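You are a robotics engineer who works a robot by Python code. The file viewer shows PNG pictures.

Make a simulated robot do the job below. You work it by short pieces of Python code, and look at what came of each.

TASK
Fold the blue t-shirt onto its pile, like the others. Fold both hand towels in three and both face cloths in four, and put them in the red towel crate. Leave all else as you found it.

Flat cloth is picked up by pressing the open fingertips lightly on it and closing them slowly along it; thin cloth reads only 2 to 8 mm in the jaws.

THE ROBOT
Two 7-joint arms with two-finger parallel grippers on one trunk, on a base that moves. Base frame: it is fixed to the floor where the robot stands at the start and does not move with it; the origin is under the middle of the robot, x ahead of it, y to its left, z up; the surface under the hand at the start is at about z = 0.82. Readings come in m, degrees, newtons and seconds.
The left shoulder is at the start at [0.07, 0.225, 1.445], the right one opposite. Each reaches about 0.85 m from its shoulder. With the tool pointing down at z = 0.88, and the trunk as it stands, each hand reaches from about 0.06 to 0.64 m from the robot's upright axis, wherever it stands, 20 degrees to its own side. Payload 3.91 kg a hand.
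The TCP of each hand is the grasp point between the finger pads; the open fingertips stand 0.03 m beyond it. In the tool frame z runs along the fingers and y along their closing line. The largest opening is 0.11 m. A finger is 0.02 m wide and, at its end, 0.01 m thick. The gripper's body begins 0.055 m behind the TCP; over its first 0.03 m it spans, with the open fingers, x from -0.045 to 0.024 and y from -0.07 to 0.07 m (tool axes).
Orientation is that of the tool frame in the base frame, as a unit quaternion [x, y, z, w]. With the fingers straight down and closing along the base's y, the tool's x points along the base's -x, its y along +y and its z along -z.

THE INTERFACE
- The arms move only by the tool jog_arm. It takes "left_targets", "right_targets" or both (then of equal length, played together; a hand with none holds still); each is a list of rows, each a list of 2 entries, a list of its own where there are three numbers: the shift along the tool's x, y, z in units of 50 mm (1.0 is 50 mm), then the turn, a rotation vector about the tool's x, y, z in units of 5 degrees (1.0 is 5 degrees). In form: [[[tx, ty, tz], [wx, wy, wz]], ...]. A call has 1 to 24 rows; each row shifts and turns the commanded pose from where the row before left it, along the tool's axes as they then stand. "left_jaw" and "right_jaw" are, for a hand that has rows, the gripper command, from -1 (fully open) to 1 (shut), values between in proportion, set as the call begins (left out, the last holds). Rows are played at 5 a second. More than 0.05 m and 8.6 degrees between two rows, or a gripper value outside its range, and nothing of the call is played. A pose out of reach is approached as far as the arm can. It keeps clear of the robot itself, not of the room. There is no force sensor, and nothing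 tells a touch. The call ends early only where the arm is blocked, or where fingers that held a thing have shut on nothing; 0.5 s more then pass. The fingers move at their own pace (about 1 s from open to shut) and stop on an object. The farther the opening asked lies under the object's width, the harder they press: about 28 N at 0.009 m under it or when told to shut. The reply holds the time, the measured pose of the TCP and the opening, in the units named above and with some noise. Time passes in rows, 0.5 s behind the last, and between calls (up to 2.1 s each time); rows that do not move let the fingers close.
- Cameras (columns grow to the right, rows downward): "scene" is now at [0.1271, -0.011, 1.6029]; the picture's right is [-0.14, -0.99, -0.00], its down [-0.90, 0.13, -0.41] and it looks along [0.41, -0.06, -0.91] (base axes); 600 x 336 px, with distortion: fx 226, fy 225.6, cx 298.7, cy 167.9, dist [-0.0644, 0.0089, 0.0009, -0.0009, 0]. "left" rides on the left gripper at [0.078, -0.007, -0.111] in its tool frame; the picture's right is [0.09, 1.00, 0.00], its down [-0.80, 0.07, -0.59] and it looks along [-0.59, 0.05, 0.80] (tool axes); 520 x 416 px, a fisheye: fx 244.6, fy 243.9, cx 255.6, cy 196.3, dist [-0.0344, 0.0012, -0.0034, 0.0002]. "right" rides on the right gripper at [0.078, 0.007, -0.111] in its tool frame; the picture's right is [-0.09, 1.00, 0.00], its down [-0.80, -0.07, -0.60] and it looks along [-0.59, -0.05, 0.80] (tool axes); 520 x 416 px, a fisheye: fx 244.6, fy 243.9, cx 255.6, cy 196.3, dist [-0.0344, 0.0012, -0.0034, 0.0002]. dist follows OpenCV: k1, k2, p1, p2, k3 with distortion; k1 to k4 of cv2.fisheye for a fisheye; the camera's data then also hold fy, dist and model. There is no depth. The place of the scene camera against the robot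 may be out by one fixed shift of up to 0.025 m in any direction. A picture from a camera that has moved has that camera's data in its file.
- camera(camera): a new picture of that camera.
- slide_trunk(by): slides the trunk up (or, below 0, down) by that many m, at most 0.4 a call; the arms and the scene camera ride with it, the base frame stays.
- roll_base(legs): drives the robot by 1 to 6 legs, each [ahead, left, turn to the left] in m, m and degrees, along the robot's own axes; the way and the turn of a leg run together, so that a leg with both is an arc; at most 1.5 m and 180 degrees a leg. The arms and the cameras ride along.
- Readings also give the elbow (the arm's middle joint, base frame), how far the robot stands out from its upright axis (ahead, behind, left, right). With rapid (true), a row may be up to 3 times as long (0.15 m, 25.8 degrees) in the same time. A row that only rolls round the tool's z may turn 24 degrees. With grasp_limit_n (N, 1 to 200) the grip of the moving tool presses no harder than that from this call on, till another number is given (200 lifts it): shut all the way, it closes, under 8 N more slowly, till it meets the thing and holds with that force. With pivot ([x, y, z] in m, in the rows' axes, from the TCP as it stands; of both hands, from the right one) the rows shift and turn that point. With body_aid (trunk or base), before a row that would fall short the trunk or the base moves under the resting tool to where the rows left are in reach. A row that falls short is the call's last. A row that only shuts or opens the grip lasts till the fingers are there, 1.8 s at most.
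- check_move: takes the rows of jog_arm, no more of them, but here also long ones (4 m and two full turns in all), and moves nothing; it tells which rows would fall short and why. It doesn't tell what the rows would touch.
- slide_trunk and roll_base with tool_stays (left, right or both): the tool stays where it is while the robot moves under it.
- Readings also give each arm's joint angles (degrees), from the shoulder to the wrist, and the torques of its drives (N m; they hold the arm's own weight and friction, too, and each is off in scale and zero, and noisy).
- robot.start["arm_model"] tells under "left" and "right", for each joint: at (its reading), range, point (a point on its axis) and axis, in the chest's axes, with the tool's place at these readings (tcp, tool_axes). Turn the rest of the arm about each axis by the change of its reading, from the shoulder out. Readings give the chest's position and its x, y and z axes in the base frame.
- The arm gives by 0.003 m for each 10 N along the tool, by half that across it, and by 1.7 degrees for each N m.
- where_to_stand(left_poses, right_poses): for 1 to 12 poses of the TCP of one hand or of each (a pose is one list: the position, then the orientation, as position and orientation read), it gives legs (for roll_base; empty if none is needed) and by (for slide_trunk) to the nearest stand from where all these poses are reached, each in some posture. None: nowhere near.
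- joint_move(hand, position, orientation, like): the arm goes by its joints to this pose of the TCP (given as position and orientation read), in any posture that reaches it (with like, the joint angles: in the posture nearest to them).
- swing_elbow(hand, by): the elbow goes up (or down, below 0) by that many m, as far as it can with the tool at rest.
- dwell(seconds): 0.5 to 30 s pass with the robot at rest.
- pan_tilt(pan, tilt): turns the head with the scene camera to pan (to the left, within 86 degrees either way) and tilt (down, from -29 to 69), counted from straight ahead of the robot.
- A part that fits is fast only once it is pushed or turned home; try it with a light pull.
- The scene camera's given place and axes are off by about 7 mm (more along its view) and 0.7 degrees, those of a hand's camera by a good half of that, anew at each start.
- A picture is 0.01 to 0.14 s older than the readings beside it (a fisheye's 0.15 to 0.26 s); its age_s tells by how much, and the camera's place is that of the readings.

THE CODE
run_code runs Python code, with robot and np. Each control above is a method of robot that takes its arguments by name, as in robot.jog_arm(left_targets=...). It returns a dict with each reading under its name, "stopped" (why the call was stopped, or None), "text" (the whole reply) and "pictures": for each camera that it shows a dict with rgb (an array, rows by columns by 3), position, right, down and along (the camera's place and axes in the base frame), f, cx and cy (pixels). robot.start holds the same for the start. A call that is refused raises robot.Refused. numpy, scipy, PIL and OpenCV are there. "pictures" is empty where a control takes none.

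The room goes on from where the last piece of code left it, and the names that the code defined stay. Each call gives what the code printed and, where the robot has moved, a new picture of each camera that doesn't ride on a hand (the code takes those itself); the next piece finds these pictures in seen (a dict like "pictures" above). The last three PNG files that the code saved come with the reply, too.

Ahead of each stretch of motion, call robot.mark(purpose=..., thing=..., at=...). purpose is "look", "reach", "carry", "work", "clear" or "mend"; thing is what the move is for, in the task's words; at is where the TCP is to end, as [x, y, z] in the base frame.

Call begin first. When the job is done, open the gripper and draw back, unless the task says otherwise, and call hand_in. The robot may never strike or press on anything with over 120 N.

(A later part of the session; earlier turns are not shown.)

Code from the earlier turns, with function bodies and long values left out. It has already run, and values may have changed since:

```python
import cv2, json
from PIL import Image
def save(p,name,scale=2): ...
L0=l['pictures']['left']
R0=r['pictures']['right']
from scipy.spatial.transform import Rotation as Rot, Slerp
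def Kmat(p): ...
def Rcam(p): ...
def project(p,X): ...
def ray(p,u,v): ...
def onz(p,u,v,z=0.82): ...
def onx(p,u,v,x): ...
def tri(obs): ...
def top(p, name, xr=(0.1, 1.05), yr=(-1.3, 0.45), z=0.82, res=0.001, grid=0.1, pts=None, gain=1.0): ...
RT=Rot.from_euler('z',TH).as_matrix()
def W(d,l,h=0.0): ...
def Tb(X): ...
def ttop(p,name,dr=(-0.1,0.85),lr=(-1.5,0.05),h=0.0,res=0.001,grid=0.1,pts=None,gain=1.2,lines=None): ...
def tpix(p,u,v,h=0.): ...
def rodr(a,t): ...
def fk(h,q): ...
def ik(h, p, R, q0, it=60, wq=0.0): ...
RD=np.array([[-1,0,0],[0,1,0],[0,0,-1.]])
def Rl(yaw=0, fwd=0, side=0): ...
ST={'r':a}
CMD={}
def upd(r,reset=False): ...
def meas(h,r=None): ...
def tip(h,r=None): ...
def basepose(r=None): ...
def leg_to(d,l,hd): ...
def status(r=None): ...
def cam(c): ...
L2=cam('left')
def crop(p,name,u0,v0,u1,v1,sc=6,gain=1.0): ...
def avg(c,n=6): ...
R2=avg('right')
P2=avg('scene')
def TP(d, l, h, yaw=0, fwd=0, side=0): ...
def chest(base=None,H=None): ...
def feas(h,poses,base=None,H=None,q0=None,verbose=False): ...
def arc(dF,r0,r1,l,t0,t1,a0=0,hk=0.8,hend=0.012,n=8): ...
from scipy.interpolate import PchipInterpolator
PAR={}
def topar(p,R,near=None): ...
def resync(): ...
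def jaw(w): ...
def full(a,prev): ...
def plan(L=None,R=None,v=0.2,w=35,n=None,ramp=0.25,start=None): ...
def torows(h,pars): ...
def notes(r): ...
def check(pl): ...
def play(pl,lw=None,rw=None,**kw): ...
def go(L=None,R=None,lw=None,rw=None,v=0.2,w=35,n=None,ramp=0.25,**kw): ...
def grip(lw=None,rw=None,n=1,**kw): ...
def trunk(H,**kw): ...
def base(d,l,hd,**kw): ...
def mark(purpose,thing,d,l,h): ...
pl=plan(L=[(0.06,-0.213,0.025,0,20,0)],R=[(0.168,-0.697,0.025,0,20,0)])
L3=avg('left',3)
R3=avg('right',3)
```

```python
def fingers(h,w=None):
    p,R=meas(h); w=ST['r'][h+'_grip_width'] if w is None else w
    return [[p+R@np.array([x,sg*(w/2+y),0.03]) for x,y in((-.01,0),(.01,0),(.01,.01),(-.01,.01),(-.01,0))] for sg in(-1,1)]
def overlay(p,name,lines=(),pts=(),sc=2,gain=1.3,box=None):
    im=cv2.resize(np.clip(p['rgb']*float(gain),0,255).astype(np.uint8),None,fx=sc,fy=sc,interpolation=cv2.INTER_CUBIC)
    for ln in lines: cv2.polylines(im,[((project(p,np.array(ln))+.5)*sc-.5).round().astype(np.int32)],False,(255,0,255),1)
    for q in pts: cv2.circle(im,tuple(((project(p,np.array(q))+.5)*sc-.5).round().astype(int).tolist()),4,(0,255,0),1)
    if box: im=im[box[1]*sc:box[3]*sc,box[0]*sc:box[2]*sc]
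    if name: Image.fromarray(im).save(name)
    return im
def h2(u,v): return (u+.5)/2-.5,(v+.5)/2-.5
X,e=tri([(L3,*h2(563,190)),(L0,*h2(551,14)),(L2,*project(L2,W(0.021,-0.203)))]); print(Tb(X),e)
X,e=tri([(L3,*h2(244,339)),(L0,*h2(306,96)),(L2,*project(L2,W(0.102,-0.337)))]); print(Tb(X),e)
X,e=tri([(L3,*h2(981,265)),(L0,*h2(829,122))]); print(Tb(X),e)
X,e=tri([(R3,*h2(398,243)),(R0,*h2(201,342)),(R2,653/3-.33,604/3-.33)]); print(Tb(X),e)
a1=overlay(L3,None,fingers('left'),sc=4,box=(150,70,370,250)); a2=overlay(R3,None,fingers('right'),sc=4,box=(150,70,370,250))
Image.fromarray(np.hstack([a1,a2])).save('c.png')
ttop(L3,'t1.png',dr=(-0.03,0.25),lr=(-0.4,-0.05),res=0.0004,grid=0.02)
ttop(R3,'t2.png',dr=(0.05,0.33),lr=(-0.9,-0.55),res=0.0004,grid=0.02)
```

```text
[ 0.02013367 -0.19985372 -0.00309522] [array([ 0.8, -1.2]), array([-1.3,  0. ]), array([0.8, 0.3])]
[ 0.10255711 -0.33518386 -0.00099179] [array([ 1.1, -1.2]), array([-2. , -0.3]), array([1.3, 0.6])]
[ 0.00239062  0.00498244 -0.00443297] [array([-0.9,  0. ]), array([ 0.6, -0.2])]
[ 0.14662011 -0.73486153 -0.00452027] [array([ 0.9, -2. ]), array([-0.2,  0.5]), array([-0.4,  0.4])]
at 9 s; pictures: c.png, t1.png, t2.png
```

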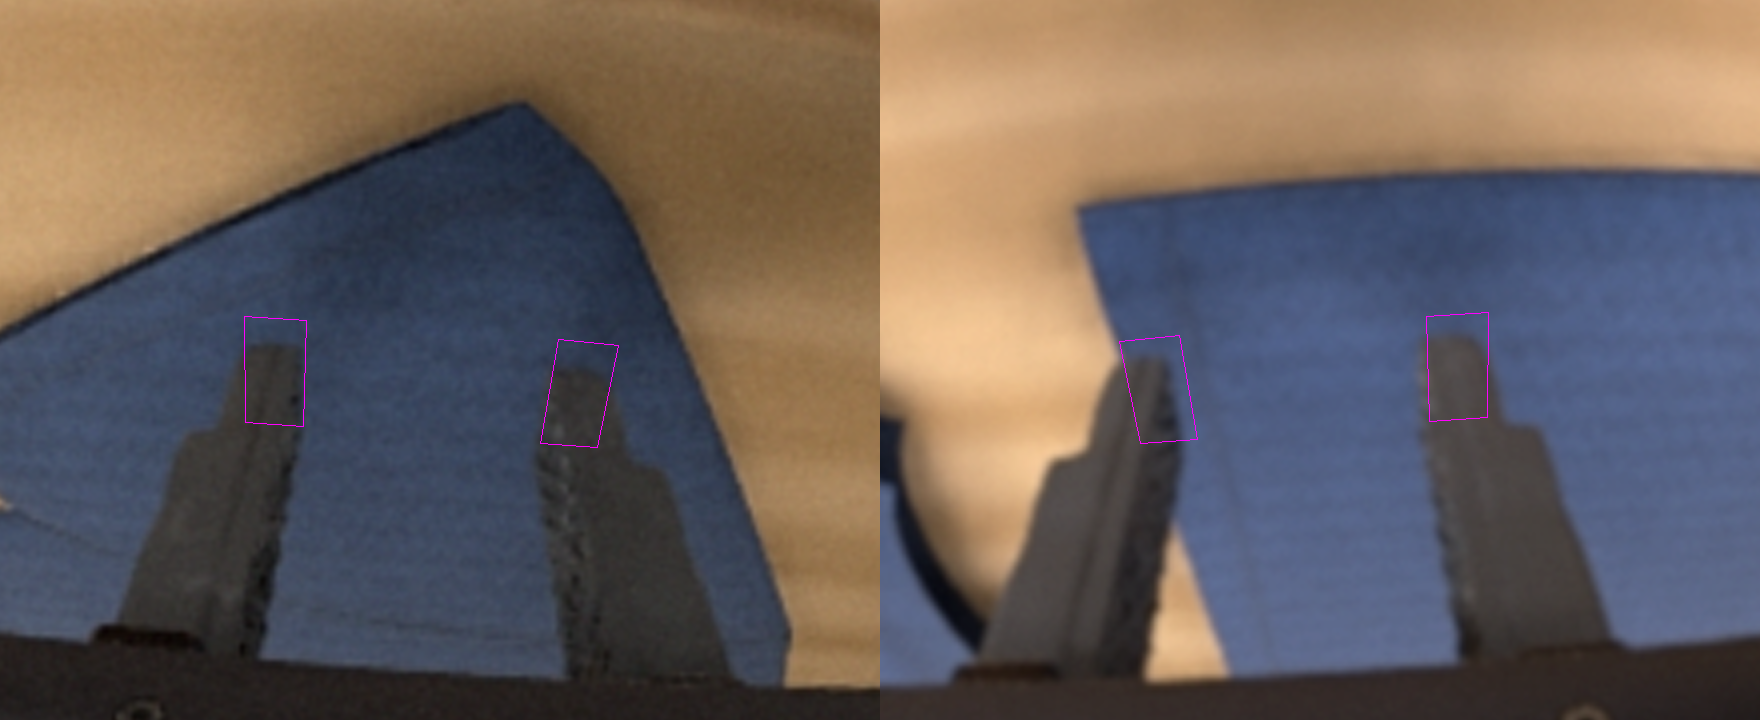

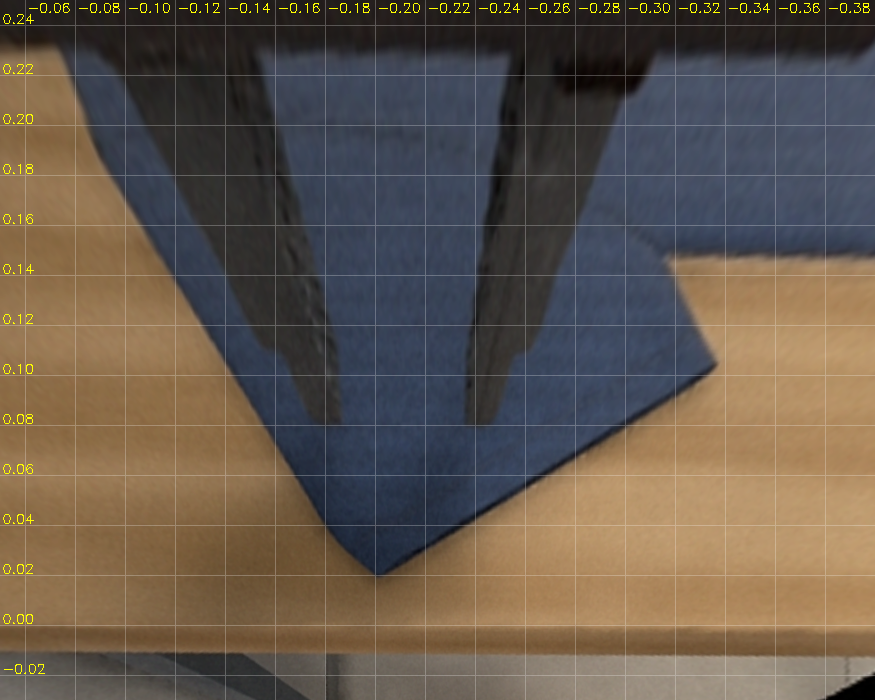

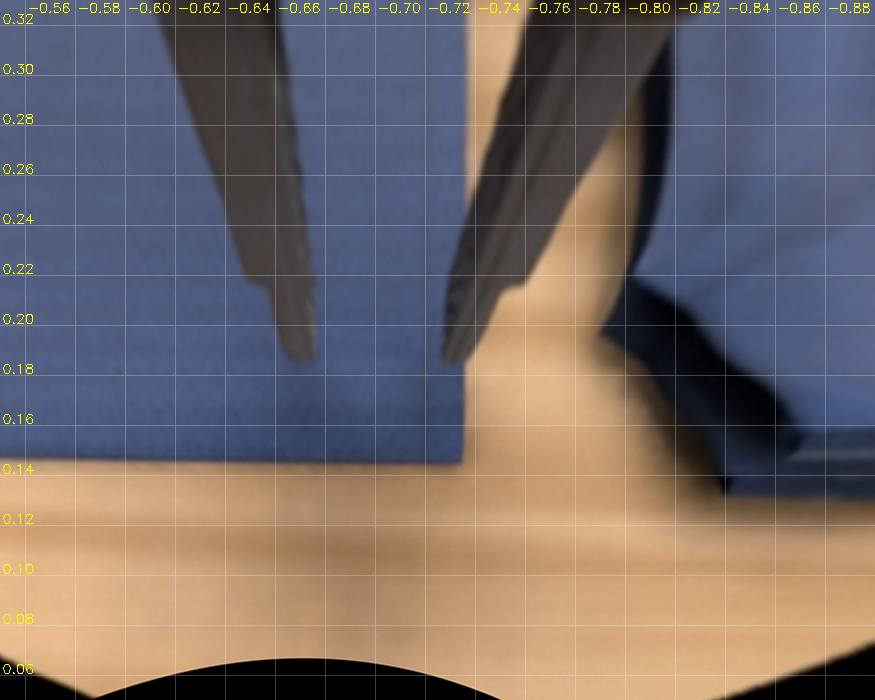

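```python
def wrench(h,r,tau0):
    q=r[h+'_joint angles']; x,R,pts,axs=fk(h,q); x=x+0.03*R[:,2]
    J=np.cross(axs,x-pts).T; dt=np.array(r[h+'_joint torques'])-tau0
    return np.linalg.lstsq(J.T,dt,rcond=None)[0]
go(L=[(0.060,-0.211,0.005)],R=[(0.167,-0.697,0.005)],v=0.04)
tau0={h:np.array(ST['r'][h+'_joint torques']) for h in PAR}
status()
for hh in (0.002,-0.001):
    r=go(L=[(0.060,-0.211,hh)],R=[(0.167,-0.697,hh)],n=1)
    for h in PAR: print(hh,h,tip(h).round(4),wrench(h,r,tau0[h]).round(1),r[h+'_joint torques'])
```

```text
NOTE ["left joints allow a turn about the tool's z of: [270.0, -50.0]", "right joints allow a turn about the tool's z of: [20.0, -310.0]"]
t 10.6 base [-0.298 -0.468 -0.2  ] H 1.3896 head [0.1, 58.0]
left tip [ 0.0594 -0.21    0.0057] err mm [-0.5  1.2  0.7] w 0.0404 q [-30.1, 10.7, 2.4, 108.9, -16.7, -57.5, 20.9] elbow [-0.36 -0.18  0.3 ] tau [2.28, 1.39, 1.17, 8.26, 0.22, 0.18, -0.01]
right tip [ 0.1661 -0.6973  0.006 ] err mm [-1.  -0.3  1. ] w 0.04 q [-10.1, -1.4, 1.8, 94.2, 0.5, -63.8, -2.9] elbow [-0.27 -0.68  0.27] tau [6.1, -0.28, 0.27, 6.86, -0.06, 0.25, -0.07]
NOTE ["left joints allow a turn about the tool's z of: [270.0, -50.0]", "right joints allow a turn about the tool's z of: [20.0, -310.0]"]
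0.002 left [ 0.0595 -0.2099  0.0053] [-0.6  0.5 -5.5] [0.21, 1.51, 0.95, 5.77, 0.19, -0.13, -0.01]
0.002 right [ 0.1662 -0.6971  0.0054] [ 0.9 -0.3 -5.5] [4.48, 0.51, -0.28, 4.68, 0.13, -0.14, -0.01]
NOTE ["left joints allow a turn about the tool's z of: [270.0, -50.0]", "right joints allow a turn about the tool's z of: [20.0, -310.0]"]
-0.001 left [ 0.0594 -0.2099  0.0051] [  2.2   0.9 -15.1] [-0.99, 1.44, 0.7, 2.55, 0.09, -0.3, 0.02]
-0.001 right [ 0.1662 -0.697   0.0053] [ 0.7 -0.3 -9.1] [2.86, 0.47, -0.21, 3.08, 0.15, -0.41, 0.0]
at 11 s; pictures: scene
```

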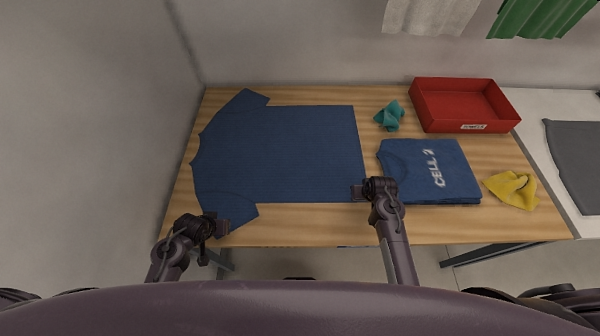

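```python
def notes(r):
    return [ln for ln in r['text'].split('\n') if not any(ln.startswith(k) for k in('time','left_','right_','trunk travel','robot x','stands out','chest','head pan')) and 'joints allow a turn' not in ln]
def hands(name='c.png',box=(110,40,410,260),sc=3,gain=1.4,n=2):
    global LL,RR
    LL=avg('left',n); RR=avg('right',n)
    Image.fromarray(np.hstack([overlay(p,None,sc=sc,box=box,gain=gain)[::-1,::-1] for p in(LL,RR)])).save(name)
mark('work','blue t-shirt',0.06,-0.211,0.003)
go(L=[(0.060,-0.211,0.003)],R=[(0.167,-0.697,0.003)],n=1)
grip(0,0,grasp_limit_n=7); status(); hands()
```

```text
t 15.1 base [-0.298 -0.468 -0.2  ] H 1.3896 head [0.1, 58.0]
left tip [ 0.0601 -0.2101  0.0055] err mm [0.  1.1 2.4] w 0.0039 q [-30.1, 10.8, 2.1, 108.8, -15.9, -57.0, 20.8] elbow [-0.36 -0.18  0.3 ] tau [0.58, 1.9, 1.05, 6.85, 0.19, -0.11, 0.07]
right tip [ 0.1665 -0.6968  0.0058] err mm [-0.7  0.1  2.7] w 0.0058 q [-10.1, -1.6, 2.1, 94.0, 0.2, -63.4, -2.8] elbow [-0.27 -0.68  0.27] tau [4.79, 0.28, 0.37, 5.11, 0.12, -0.16, -0.03]
at 15 s; pictures: scene, c.png
```

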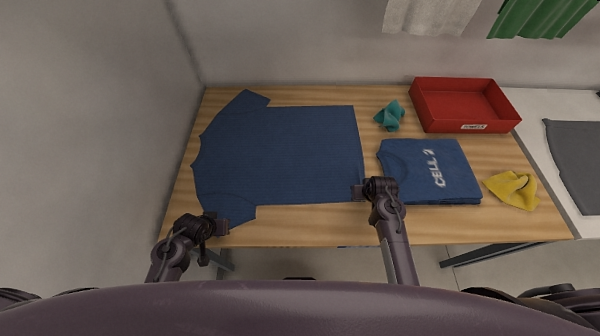

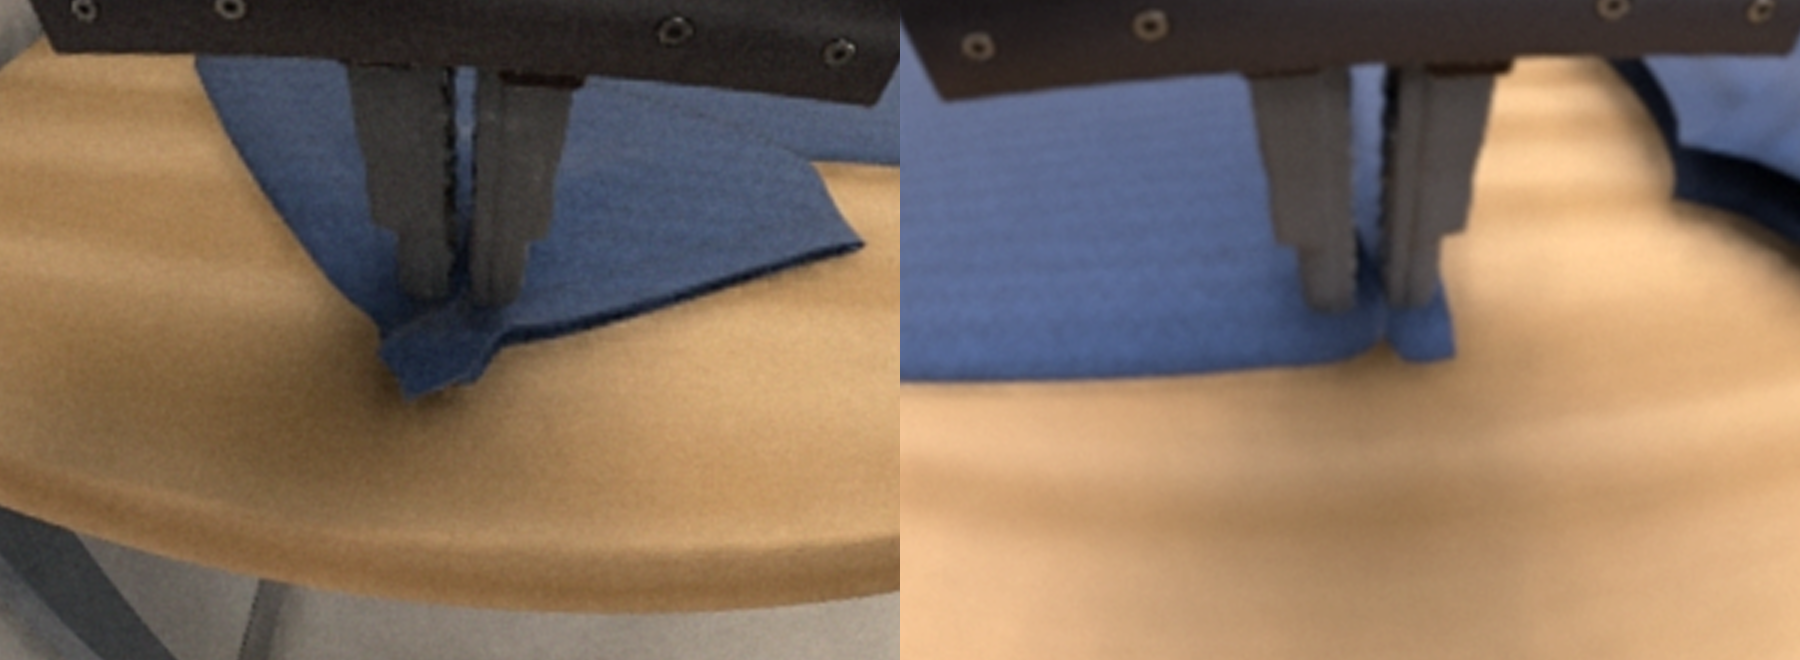

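```python
mark('work','blue t-shirt',-0.12,-0.24,0.06)
pl=plan(L=[(0.058,-0.211,0.02,0,20),(-0.03,-0.227,0.04,0,15),(-0.12,-0.238,0.06,0,10)],R=[(0.165,-0.698,0.018,0,20),(0.072,-0.716,0.025,0,15),(-0.02,-0.728,0.032,0,10)],v=[0.05,0.1,0.1])
c=check(pl)
if 'every row' in c['text']:
    play(pl,0,0,grasp_limit_n=30); status(); hands()
    P=avg('scene',3); ttop(P,'t0.png',dr=(-0.2,0.85),lr=(-1.1,0.05))
    save(RR,'right.png')
```

```text
check 14 rows: every row is in reach
t 19.0 base [-0.298 -0.468 -0.2  ] H 1.3892 head [0.1, 58.0]
left tip [-0.121  -0.237   0.0598] err mm [-1.1  1.  -0.2] w 0.0039 q [-63.3, 15.2, -0.9, 133.7, -6.9, -59.3, 21.2] elbow [-0.48 -0.16  0.42] tau [-4.56, 0.74, 0.69, 8.56, 0.28, -0.02, 0.06]
right tip [-0.0205 -0.7275  0.0323] err mm [-0.6  0.5  0.3] w 0.0032 q [-38.3, -8.4, 12.3, 120.3, -11.8, -70.9, -3.1] elbow [-0.4  -0.65  0.32] tau [-0.95, 0.55, 0.12, 7.53, 0.14, 0.16, -0.03]
at 19 s; pictures: scene, c.png, t0.png, right.png
```

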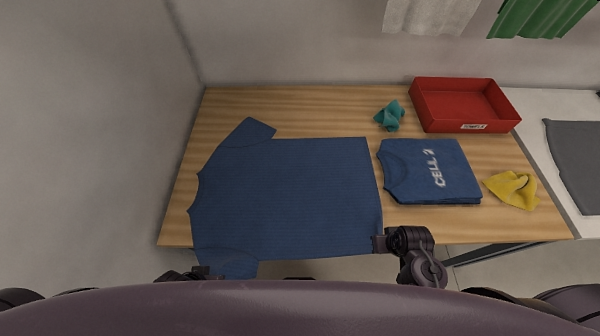

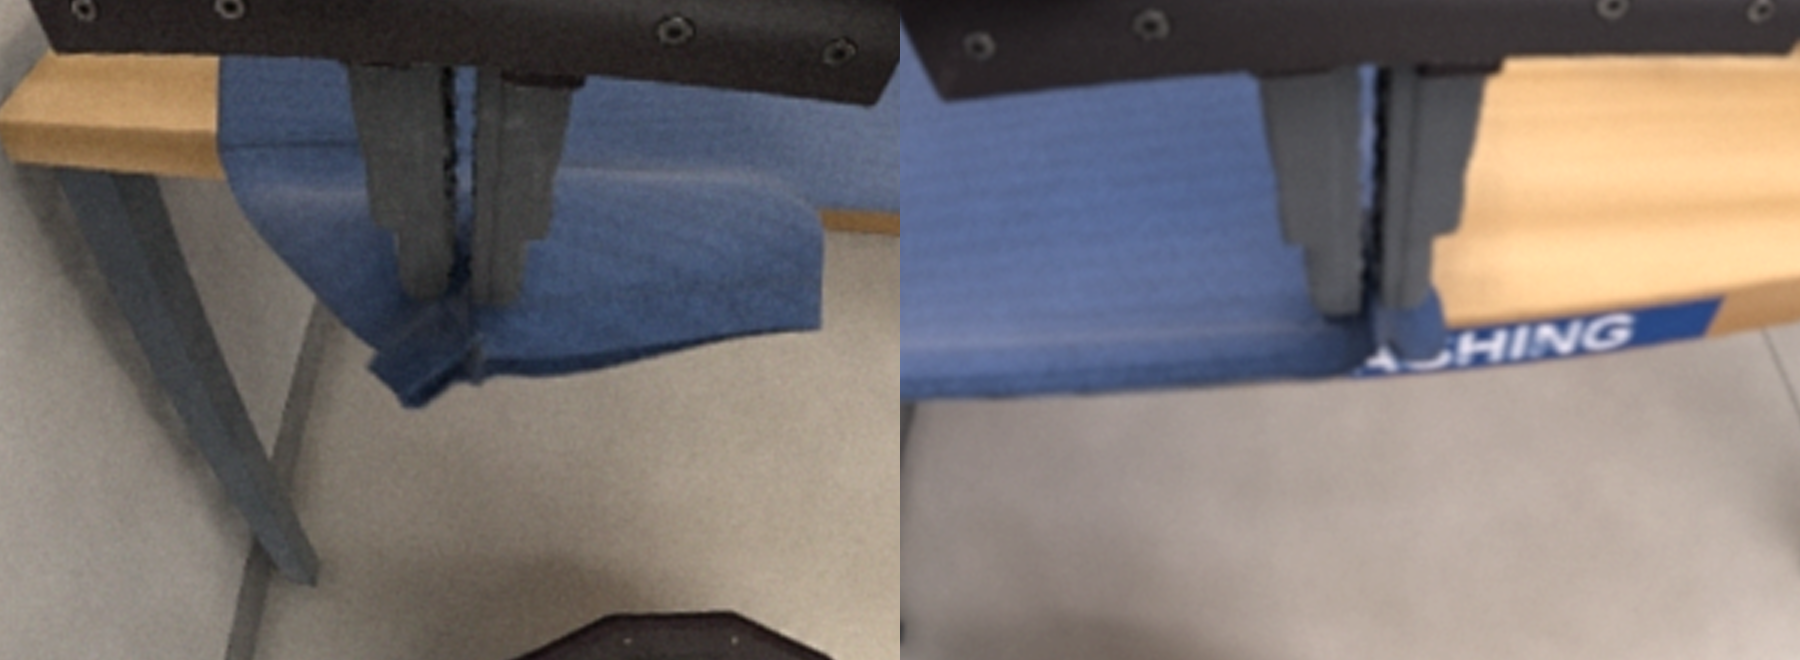

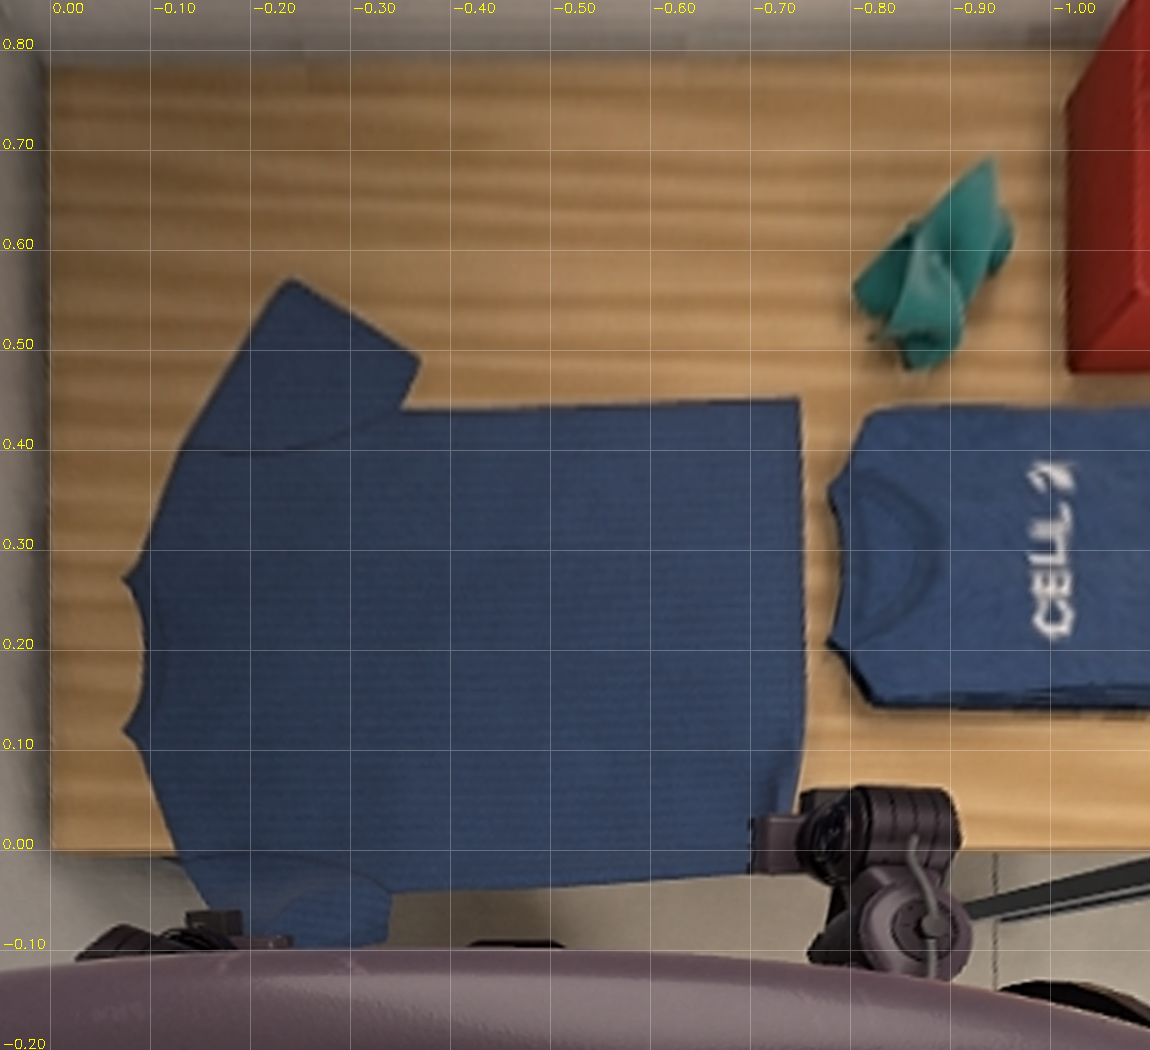

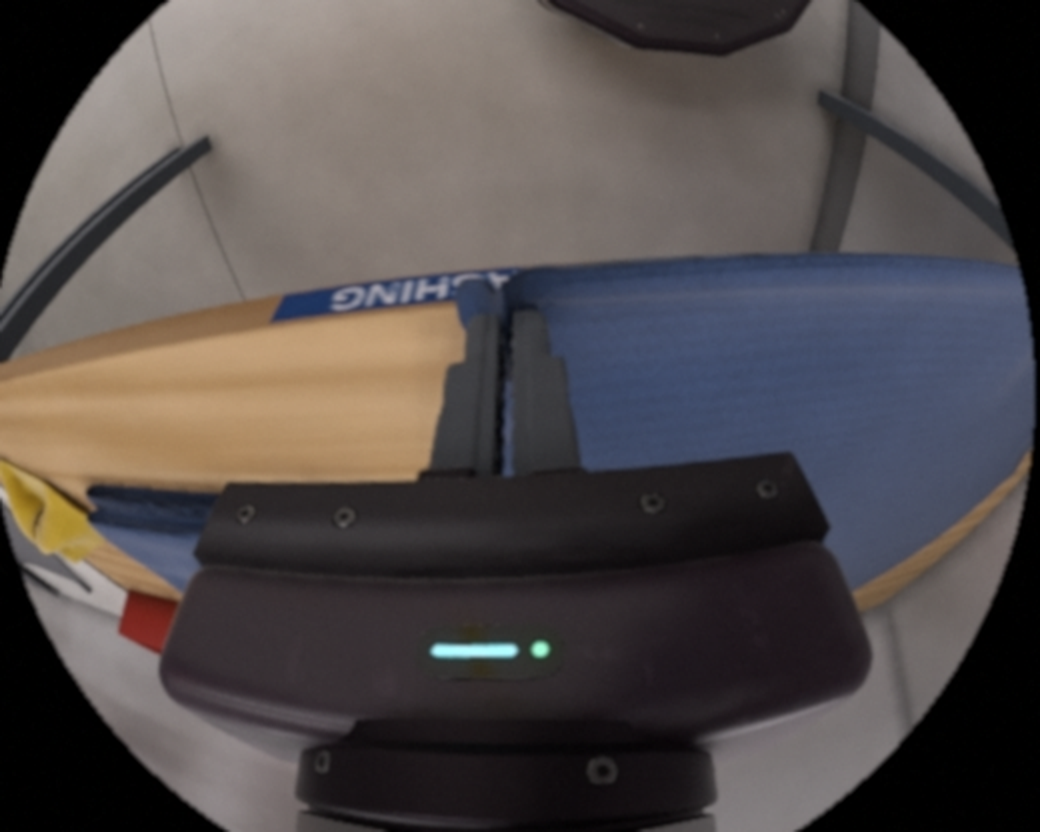

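```python
mark('work','blue t-shirt',0.25,-0.25,0.02)
Lw=[(-0.075,-0.24,0.115,0,12),(0.0,-0.243,0.15,0,6),(0.08,-0.246,0.155,0,-2),(0.16,-0.248,0.125,0,-10),(0.22,-0.25,0.07,0,-16),(0.25,-0.25,0.022,0,-20)]
Rw=[(0.0,-0.727,0.06,0,6),(0.035,-0.726,0.078,0,-3),(0.075,-0.725,0.08,0,-12),(0.112,-0.724,0.066,0,-21),(0.14,-0.723,0.042,0,-28),(0.153,-0.722,0.022,0,-33)]
pl=plan(L=Lw,R=Rw,v=0.14)
c=check(pl)
if 'every row' in c['text']:
    play(pl); status(); hands()
    P=avg('scene',3); ttop(P,'t0.png',dr=(-0.1,0.65),lr=(-1.1,0.05)); crop(P,'s.png',140,90,460,280,5,1.4)
```

```text
check 20 rows: left hand would fall short: row 18, 19, 20 (row 18: joint 3 at its end (1 is at the shoulder); short by 0.007 m and 0.0 degrees; another posture of the arm reaches the last pose; with body_aid the robot looks for a place from which the rows are in reach)
right hand would fall short: row 19 (row 19: joint 3 at its end (1 is at the shoulder); short by 0.007 m and 1.0 degrees; another posture of the arm reaches the last pose; with body_aid the robot looks for a place from which the rows are in reach)
at 19 s; pictures: scene
```

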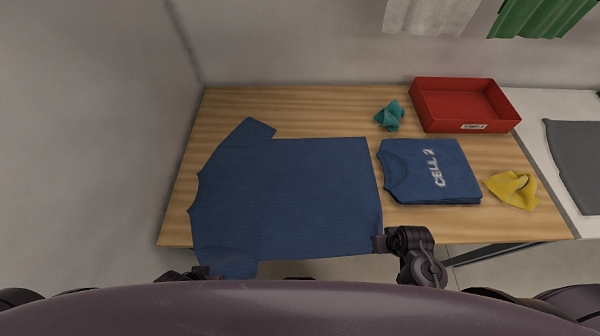

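```python
for h in pl:
    E,Q=feas(h,[TP(*a) for a in pl[h]]); print(h,E.round(0),Q[:,5].round(0),Q[:,3].round(0))
for tl,tr in(([12,10,8,2,-5,-10],[8,2,-4,-11,-18,-24]),([12,10,8,4,-2,-6],[8,2,-3,-8,-14,-18])):
    pl=plan(L=[a[:4]+(t,) for a,t in zip(Lw,tl)],R=[a[:4]+(t,) for a,t in zip(Rw,tr)],v=0.14)
    c=check(pl)
    for h in pl:
        E,Q=feas(h,[TP(*a) for a in pl[h]]); print(h,E.round(0),Q[:,5].round(0),Q[:,3].round(0))
print(c.keys())
```

```text
left [0. 0. 0. 0. 0. 0. 0. 0. 0. 0. 3. 4. 2. 0. 0. 0. 0. 0. 0. 0.] [ -61.  -63.  -67.  -72.  -80.  -89.  -97. -103. -108. -112. -113. -113.
 -113. -112. -110. -106. -102.  -97.  -91.  -89.] [134. 136. 139. 141. 141. 139. 136. 131. 125. 119. 113. 105.  96.  87.
  78.  67.  55.  41.  28.  22.]
right [0. 0. 0. 0. 0. 0. 0. 0. 0. 0. 0. 0. 0. 1. 0. 0. 0. 0. 0. 0.] [ -72.  -75.  -79.  -84.  -89.  -94.  -99. -103. -106. -109. -111. -112.
 -113. -113. -113. -112. -111. -109. -108. -108.] [120. 121. 121. 121. 120. 118. 114. 111. 106. 102.  97.  91.  86.  80.
  73.  67.  59.  52.  46.  44.]
check 20 rows: every row is in reach
left [0. 0. 0. 0. 0. 0. 0. 0. 0. 0. 0. 0. 0. 0. 0. 0. 0. 0. 0. 0.] [ -61.  -63.  -67.  -72.  -79.  -86.  -91.  -95.  -99. -101. -103. -103.
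 -103. -103. -101.  -99.  -97.  -93.  -90.  -89.] [134. 136. 139. 141. 141. 140. 137. 134. 130. 125. 119. 112. 105.  97.
  89.  79.  69.  58.  51.  48.]
right [0. 0. 0. 0. 0. 0. 0. 0. 0. 0. 0. 0. 0. 0. 0. 0. 0. 0. 0. 0.] [ -72.  -74.  -77.  -81.  -85.  -89.  -93.  -96.  -99. -102. -104. -105.
 -106. -106. -107. -106. -106. -106. -105. -105.] [120. 121. 122. 122. 121. 120. 117. 114. 111. 108. 104.  99.  94.  89.
  84.  78.  72.  66.  61.  60.]
check 20 rows: every row is in reach
left [0. 0. 0. 0. 0. 0. 0. 0. 0. 0. 0. 0. 0. 0. 0. 0. 0. 0. 0. 0.] [ -61.  -63.  -67.  -72.  -78.  -86.  -91.  -95.  -98. -101. -102. -102.
 -102. -101.  -99.  -97.  -94.  -91.  -89.  -88.] [134. 136. 139. 141. 141. 140. 138. 134. 130. 125. 120. 113. 106.  99.
  91.  82.  73.  63.  57.  54.]
right [0. 0. 0. 0. 0. 0. 0. 0. 0. 0. 0. 0. 0. 0. 0. 0. 0. 0. 0. 0.] [ -72.  -74.  -77.  -81.  -85.  -89.  -93.  -96.  -99. -101. -102. -103.
 -103. -104. -104. -104. -103. -103. -102. -102.] [120. 121. 122. 122. 121. 120. 117. 115. 112. 108. 105. 101.  97.  92.
  87.  82.  77.  72.  69.  68.]
dict_keys(['stopped', 'text', 'every row is in reach', 'pictures'])
at 19 s; pictures: scene
```

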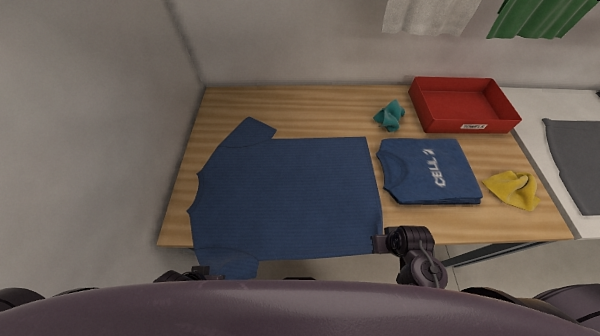

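```python
tl,tr=([12,10,8,2,-5,-12],[8,2,-4,-11,-18,-25])
pl=plan(L=[a[:4]+(t,) for a,t in zip(Lw,tl)],R=[a[:4]+(t,) for a,t in zip(Rw,tr)],v=0.14)
c=check(pl)
def look(dr=(-0.1,0.65),lr=(-1.1,0.05),box=(140,90,460,280),h=0.0,sc=5,gain=1.5,**k):
    global P
    P=avg('scene',4); ttop(P,'t0.png',dr=dr,lr=lr,h=h,gain=gain,**k); crop(P,'s.png',*box,sc,gain)
if 'every row' in c['text']:
    play(pl); status(); hands(box=(40,0,480,260),sc=2); look()
```

```text
check 20 rows: every row is in reach
NOTE ['stopped in row 1 (left hand): the arm was blocked; the commanded pose is now the measured one']
STOPPED stopped in row 1 (left hand): the arm was blocked; the commanded pose is now the measured one
Traceback (most recent call last):
  File "code16", line 9, in <module>
    play(pl); status(); hands(box=(40,0,480,260),sc=2); look()
    ~~~~^^^^
  File "code9", line 67, in play
    print('STOPPED',r.get('stopped')); resync(); raise RuntimeError('stopped')
                                                 ^^^^^^^^^^^^^^^^^^^^^^^^^^^^^
RuntimeError: stopped
at 20 s; pictures: scene
```

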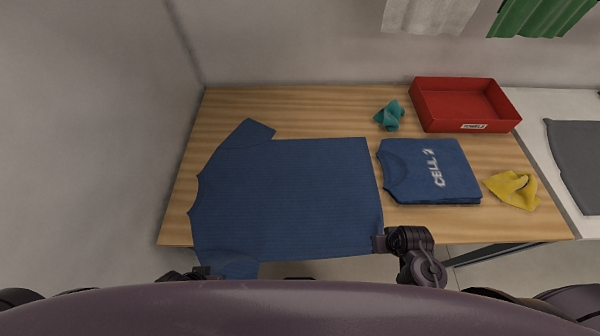

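```python
print(ST['r']['text']); status(); hands(box=(0,0,520,416),sc=2)
print(pl['left'][:3], torows('left',pl['left'][:3]))
```

```text
time: 20.2
left_position: [0.2018, 0.0892, 0.9092]
left_orientation: [0.088, 0.992, -0.011, 0.089]
left_grip_width: 0.0039
left_joint angles: [-63.2, 16.4, -1.2, 133.5, -7.4, -59.1, 23.5]
left_joint torques: [-2.38, 5.72, 1.38, 8.99, 0.19, 0.1, 0.05]
left_elbow: [-0.128, 0.241, 1.241]
right_position: [0.2077, -0.4094, 0.8811]
right_orientation: [0.098, 0.991, -0.007, 0.09]
right_grip_width: 0.0032
right_joint angles: [-38.5, -8.0, 11.9, 120.4, -11.4, -71.0, -3.0]
right_joint torques: [-0.33, -0.07, 0.31, 7.45, -0.04, 0.2, -0.1]
right_elbow: [-0.147, -0.261, 1.144]
left joints allow a turn about the tool's z of: [260.0, -50.0]
right joints allow a turn about the tool's z of: [0.0, -280.0]
trunk travel left (down, up): [-0.883, 0.057]
robot x, y, heading: [-0.0092, -0.1, -11.2]
stands out: [0.31, 0.26, 0.37, 0.32]
chest position: [-0.0147, -0.1017, 1.3887]
chest axes: [[0.9811, -0.1935, 0.0006], [0.1935, 0.9811, 0.0039], [-0.0013, -0.0037, 1.0]]
head pan, tilt: [0.1, 58.0]
stopped in row 1 (left hand): the arm was blocked; the commanded pose is now the measured one
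t 20.2 base [-0.299 -0.468 -0.1  ] H 1.3887 head [0.1, 58.0]
left tip [-0.1227 -0.2421  0.0597] err mm [0. 0. 0.] w 0.0039 q [-63.2, 16.4, -1.2, 133.5, -7.4, -59.1, 23.5] elbow [-0.48 -0.16  0.42] tau [-2.38, 5.72, 1.38, 8.99, 0.19, 0.1, 0.05]
right tip [-0.0208 -0.73    0.0316] err mm [0. 0. 0.] w 0.0032 q [-38.5, -8.0, 11.9, 120.4, -11.4, -71.0, -3.0] elbow [-0.4  -0.65  0.32] tau [-0.33, -0.07, 0.31, 7.45, -0.04, 0.2, -0.1]
[[-0.117246   -0.23813114  0.0648949   0.         10.26607022  0.        ]
 [-0.10849885 -0.23853622  0.07882324  0.         10.95704795  0.        ]
 [-0.09271895 -0.23923768  0.09885754  0.         11.72488981  0.        ]] [[[-0.12652035223517935, 0.07439286805311653, -0.0835052324701937], [-0.036308563476415145, 0.004329816434816752, 0.19548992259794565]], [[-0.214552581733894, -0.008101442139813071, -0.24288531887766546], [1.0181138696228438e-17, -0.13819554657927666, 1.1861167809056088e-16]], [[-0.3779637502002721, -0.014029365379288622, -0.33334084176627404], [1.6310134673680162e-17, -0.1535683723216476, -1.0478152648809927e-16]]]
at 21 s; pictures: none, as the robot has not moved
```

```python
mark('look','left elbow',-0.12,-0.242,0.06)
upd(robot.pan_tilt(pan=86,tilt=45)); status()
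print(ST['r']['chest position'],ST['r']['chest axes'],ST['r']['stands out'])
P=avg('scene',3); overlay(P,'s.png',pts=[ST['r']['left_elbow']],sc=3,gain=1.5)
save(LL,'left.png')
```

```text
t 23.1 base [-0.299 -0.468 -0.1  ] H 1.3886 head [85.8, 45.1]
left tip [-0.1225 -0.242   0.0598] err mm [0.2 0.  0.1] w 0.0039 q [-63.2, 16.3, -1.2, 133.6, -7.4, -59.1, 23.5] elbow [-0.48 -0.16  0.42] tau [-2.18, 5.62, 1.45, 8.75, 0.23, 0.07, 0.05]
right tip [-0.0204 -0.7292  0.0319] err mm [0.5 0.8 0.3] w 0.0032 q [-38.5, -7.9, 11.6, 120.5, -11.2, -71.0, -2.9] elbow [-0.4  -0.65  0.32] tau [-0.65, 0.37, 0.06, 7.63, 0.03, 0.13, -0.03]
[-0.0147, -0.1015, 1.3886] [[0.981, -0.1938, 0.0006], [0.1938, 0.981, 0.0039], [-0.0013, -0.0037, 1.0]] [0.31, 0.26, 0.37, 0.32]
at 23 s; pictures: scene, s.png, left.png
```

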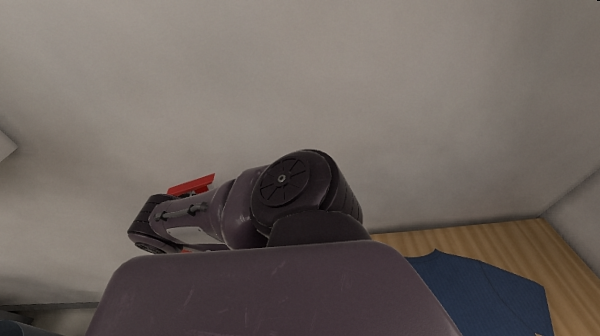

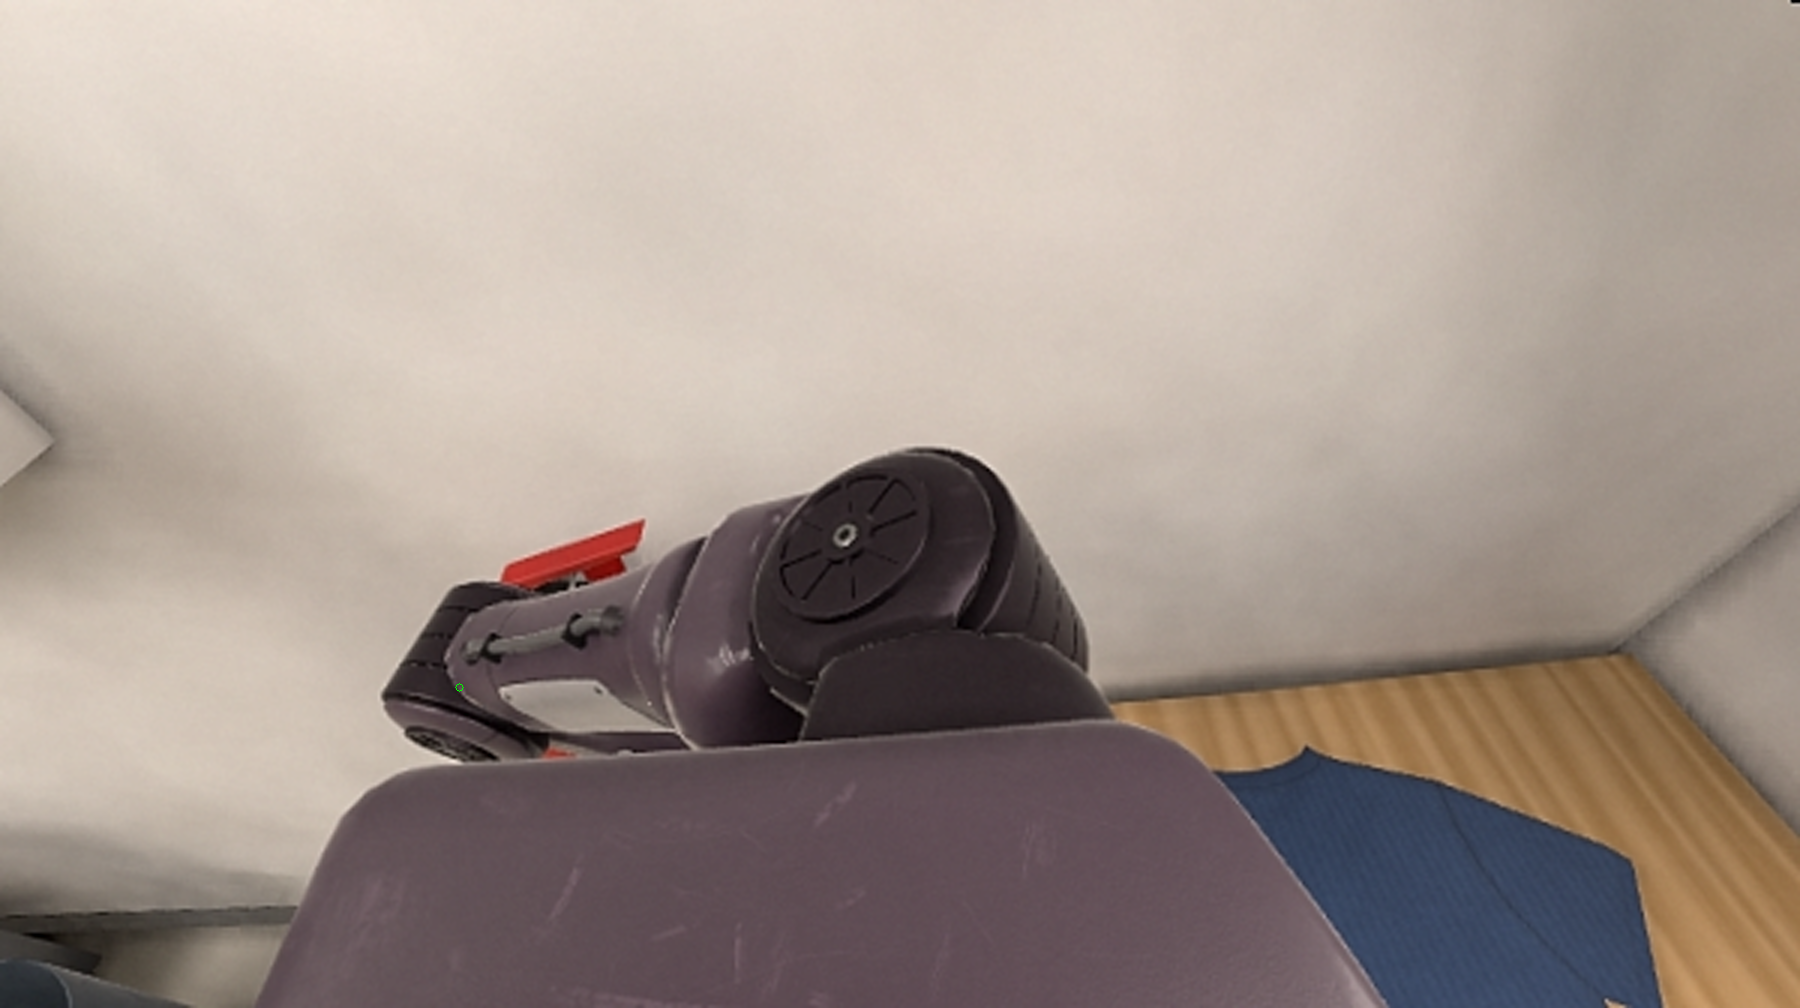

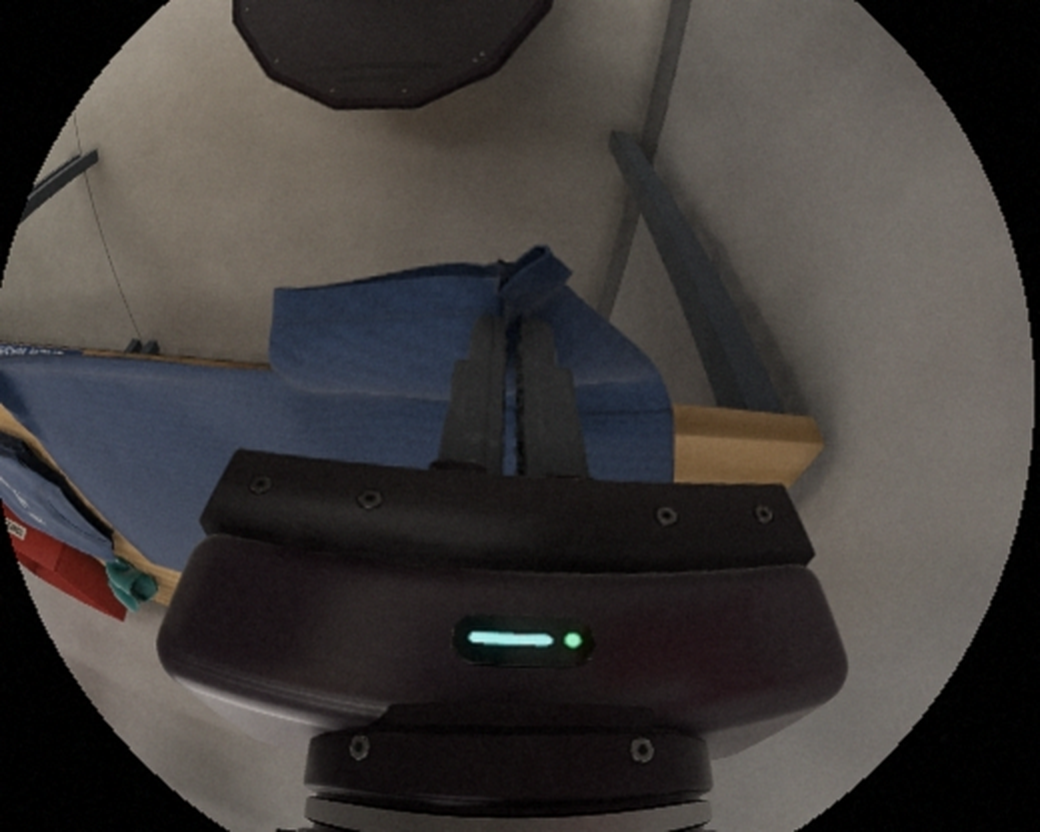

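```python
def onl(p,u,v,l):
    o=Tb(p['position']); d=ray(p,u,v)@RT; return o+d*(l-o[1])/d[1]
def ond(p,u,v,dd):
    o=Tb(p['position']); d=ray(p,u,v)@RT; return o+d*(dd-o[0])/d[0]
print(Tb(P['position']))
for u,v in[(644,519),(508,565),(628,568),(580,578),(545,755),(572,755)]:
    print((u,v),[onl(P,u/3,v/3,l).round(2) for l in(0.03,-0.04,-0.1)])
print('wall foot',tpix(P,150/3,925/3,-0.82),tpix(LL,625/2,270/2,-0.82))
c_,A_=chest(); print(Tb(c_+fk('left',ST['r']['left_joint angles'])[2]@A_.T).round(3))
crop(P,'s.png',120,160,260,270,10,1.8)
```

```text
[-0.24610019 -0.36724996  0.7594    ]
(644, 519) [array([-0.42,  0.03,  0.36]), array([-0.39, -0.04,  0.43]), array([-0.37, -0.1 ,  0.49])]
(508, 565) [array([-0.56,  0.03,  0.31]), array([-0.5 , -0.04,  0.39]), array([-0.45, -0.1 ,  0.46])]
(628, 568) [array([-0.45,  0.03,  0.3 ]), array([-0.42, -0.04,  0.38]), array([-0.39, -0.1 ,  0.45])]
(580, 578) [array([-0.5 ,  0.03,  0.29]), array([-0.46, -0.04,  0.37]), array([-0.42, -0.1 ,  0.44])]
(545, 755) [array([-0.66,  0.03, -0.05]), array([-0.59, -0.04,  0.09]), array([-0.52, -0.1 ,  0.22])]
(572, 755) [array([-0.62,  0.03, -0.05]), array([-0.56, -0.04,  0.09]), array([-0.5 , -0.1 ,  0.21])]
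wall foot [-1.81926968  0.05474768 -0.82      ] [ 0.37041877  0.06740535 -0.82      ]
[[-0.237 -0.315  0.57 ]
 [-0.237 -0.245  0.57 ]
 [-0.314 -0.22   0.531]
 [-0.484 -0.161  0.422]
 [-0.23  -0.216  0.304]
 [-0.165 -0.241  0.277]
 [-0.155 -0.241  0.223]]
at 23 s; pictures: s.png
```

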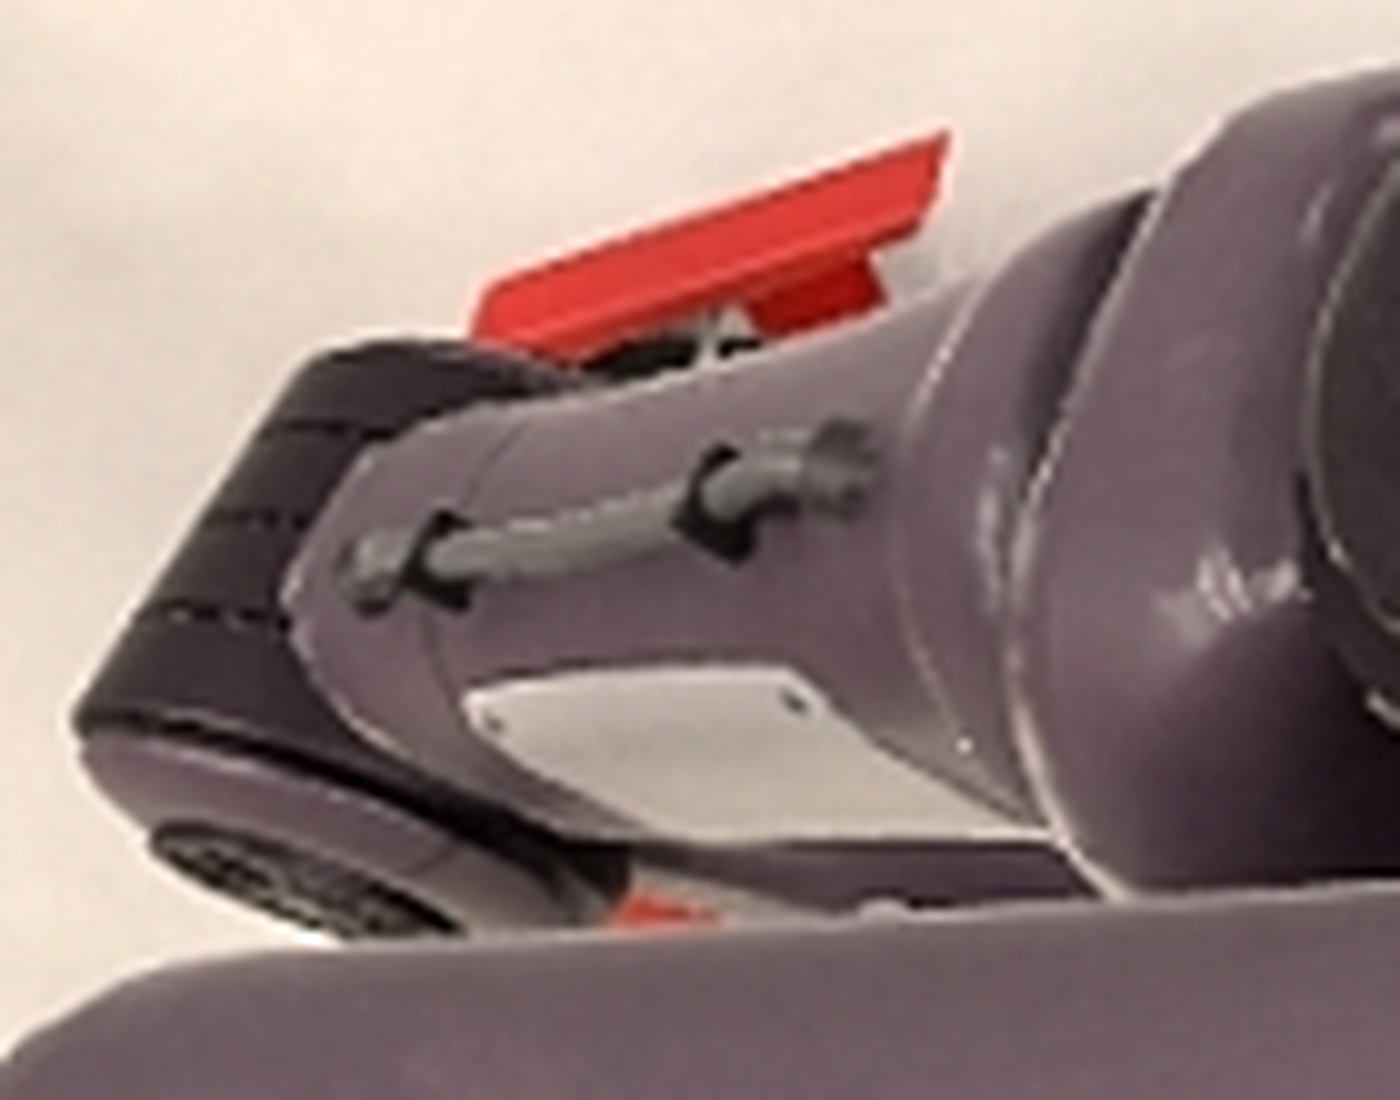

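```python
PE=P
mark('mend','left elbow off the fire extinguisher',-0.12,-0.242,0.06)
base(-0.305,-0.56,0,tool_stays='both'); status(); print(ST['r']['stands out'],ST['r']['chest axes'])
P=avg('scene',3); crop(P,'s.png',60,100,400,336,5,1.6)
```

```text
t 25.8 base [-0.309 -0.556  0.1  ] H 1.3885 head [85.9, 45.1]
left tip [-0.1214 -0.239   0.0592] err mm [0. 0. 0.] w 0.0039 q [-56.2, 7.8, 27.0, 128.5, -51.4, -53.1, 41.5] elbow [-0.48 -0.28  0.39] tau [-3.9, 1.92, 2.68, 7.88, 0.27, -0.03, 0.06]
right tip [-0.0197 -0.727   0.032 ] err mm [0. 0. 0.] w 0.003 q [-35.0, 12.8, -17.8, 119.2, 12.8, -72.3, 9.4] elbow [-0.39 -0.84  0.32] tau [0.54, 1.02, 0.18, 7.14, 0.18, 0.15, -0.01]
[0.32, 0.26, 0.42, 0.35] [[0.9817, -0.1902, -0.0005], [0.1902, 0.9817, -0.0008], [0.0006, 0.0007, 1.0]]
at 26 s; pictures: scene, s.png
```

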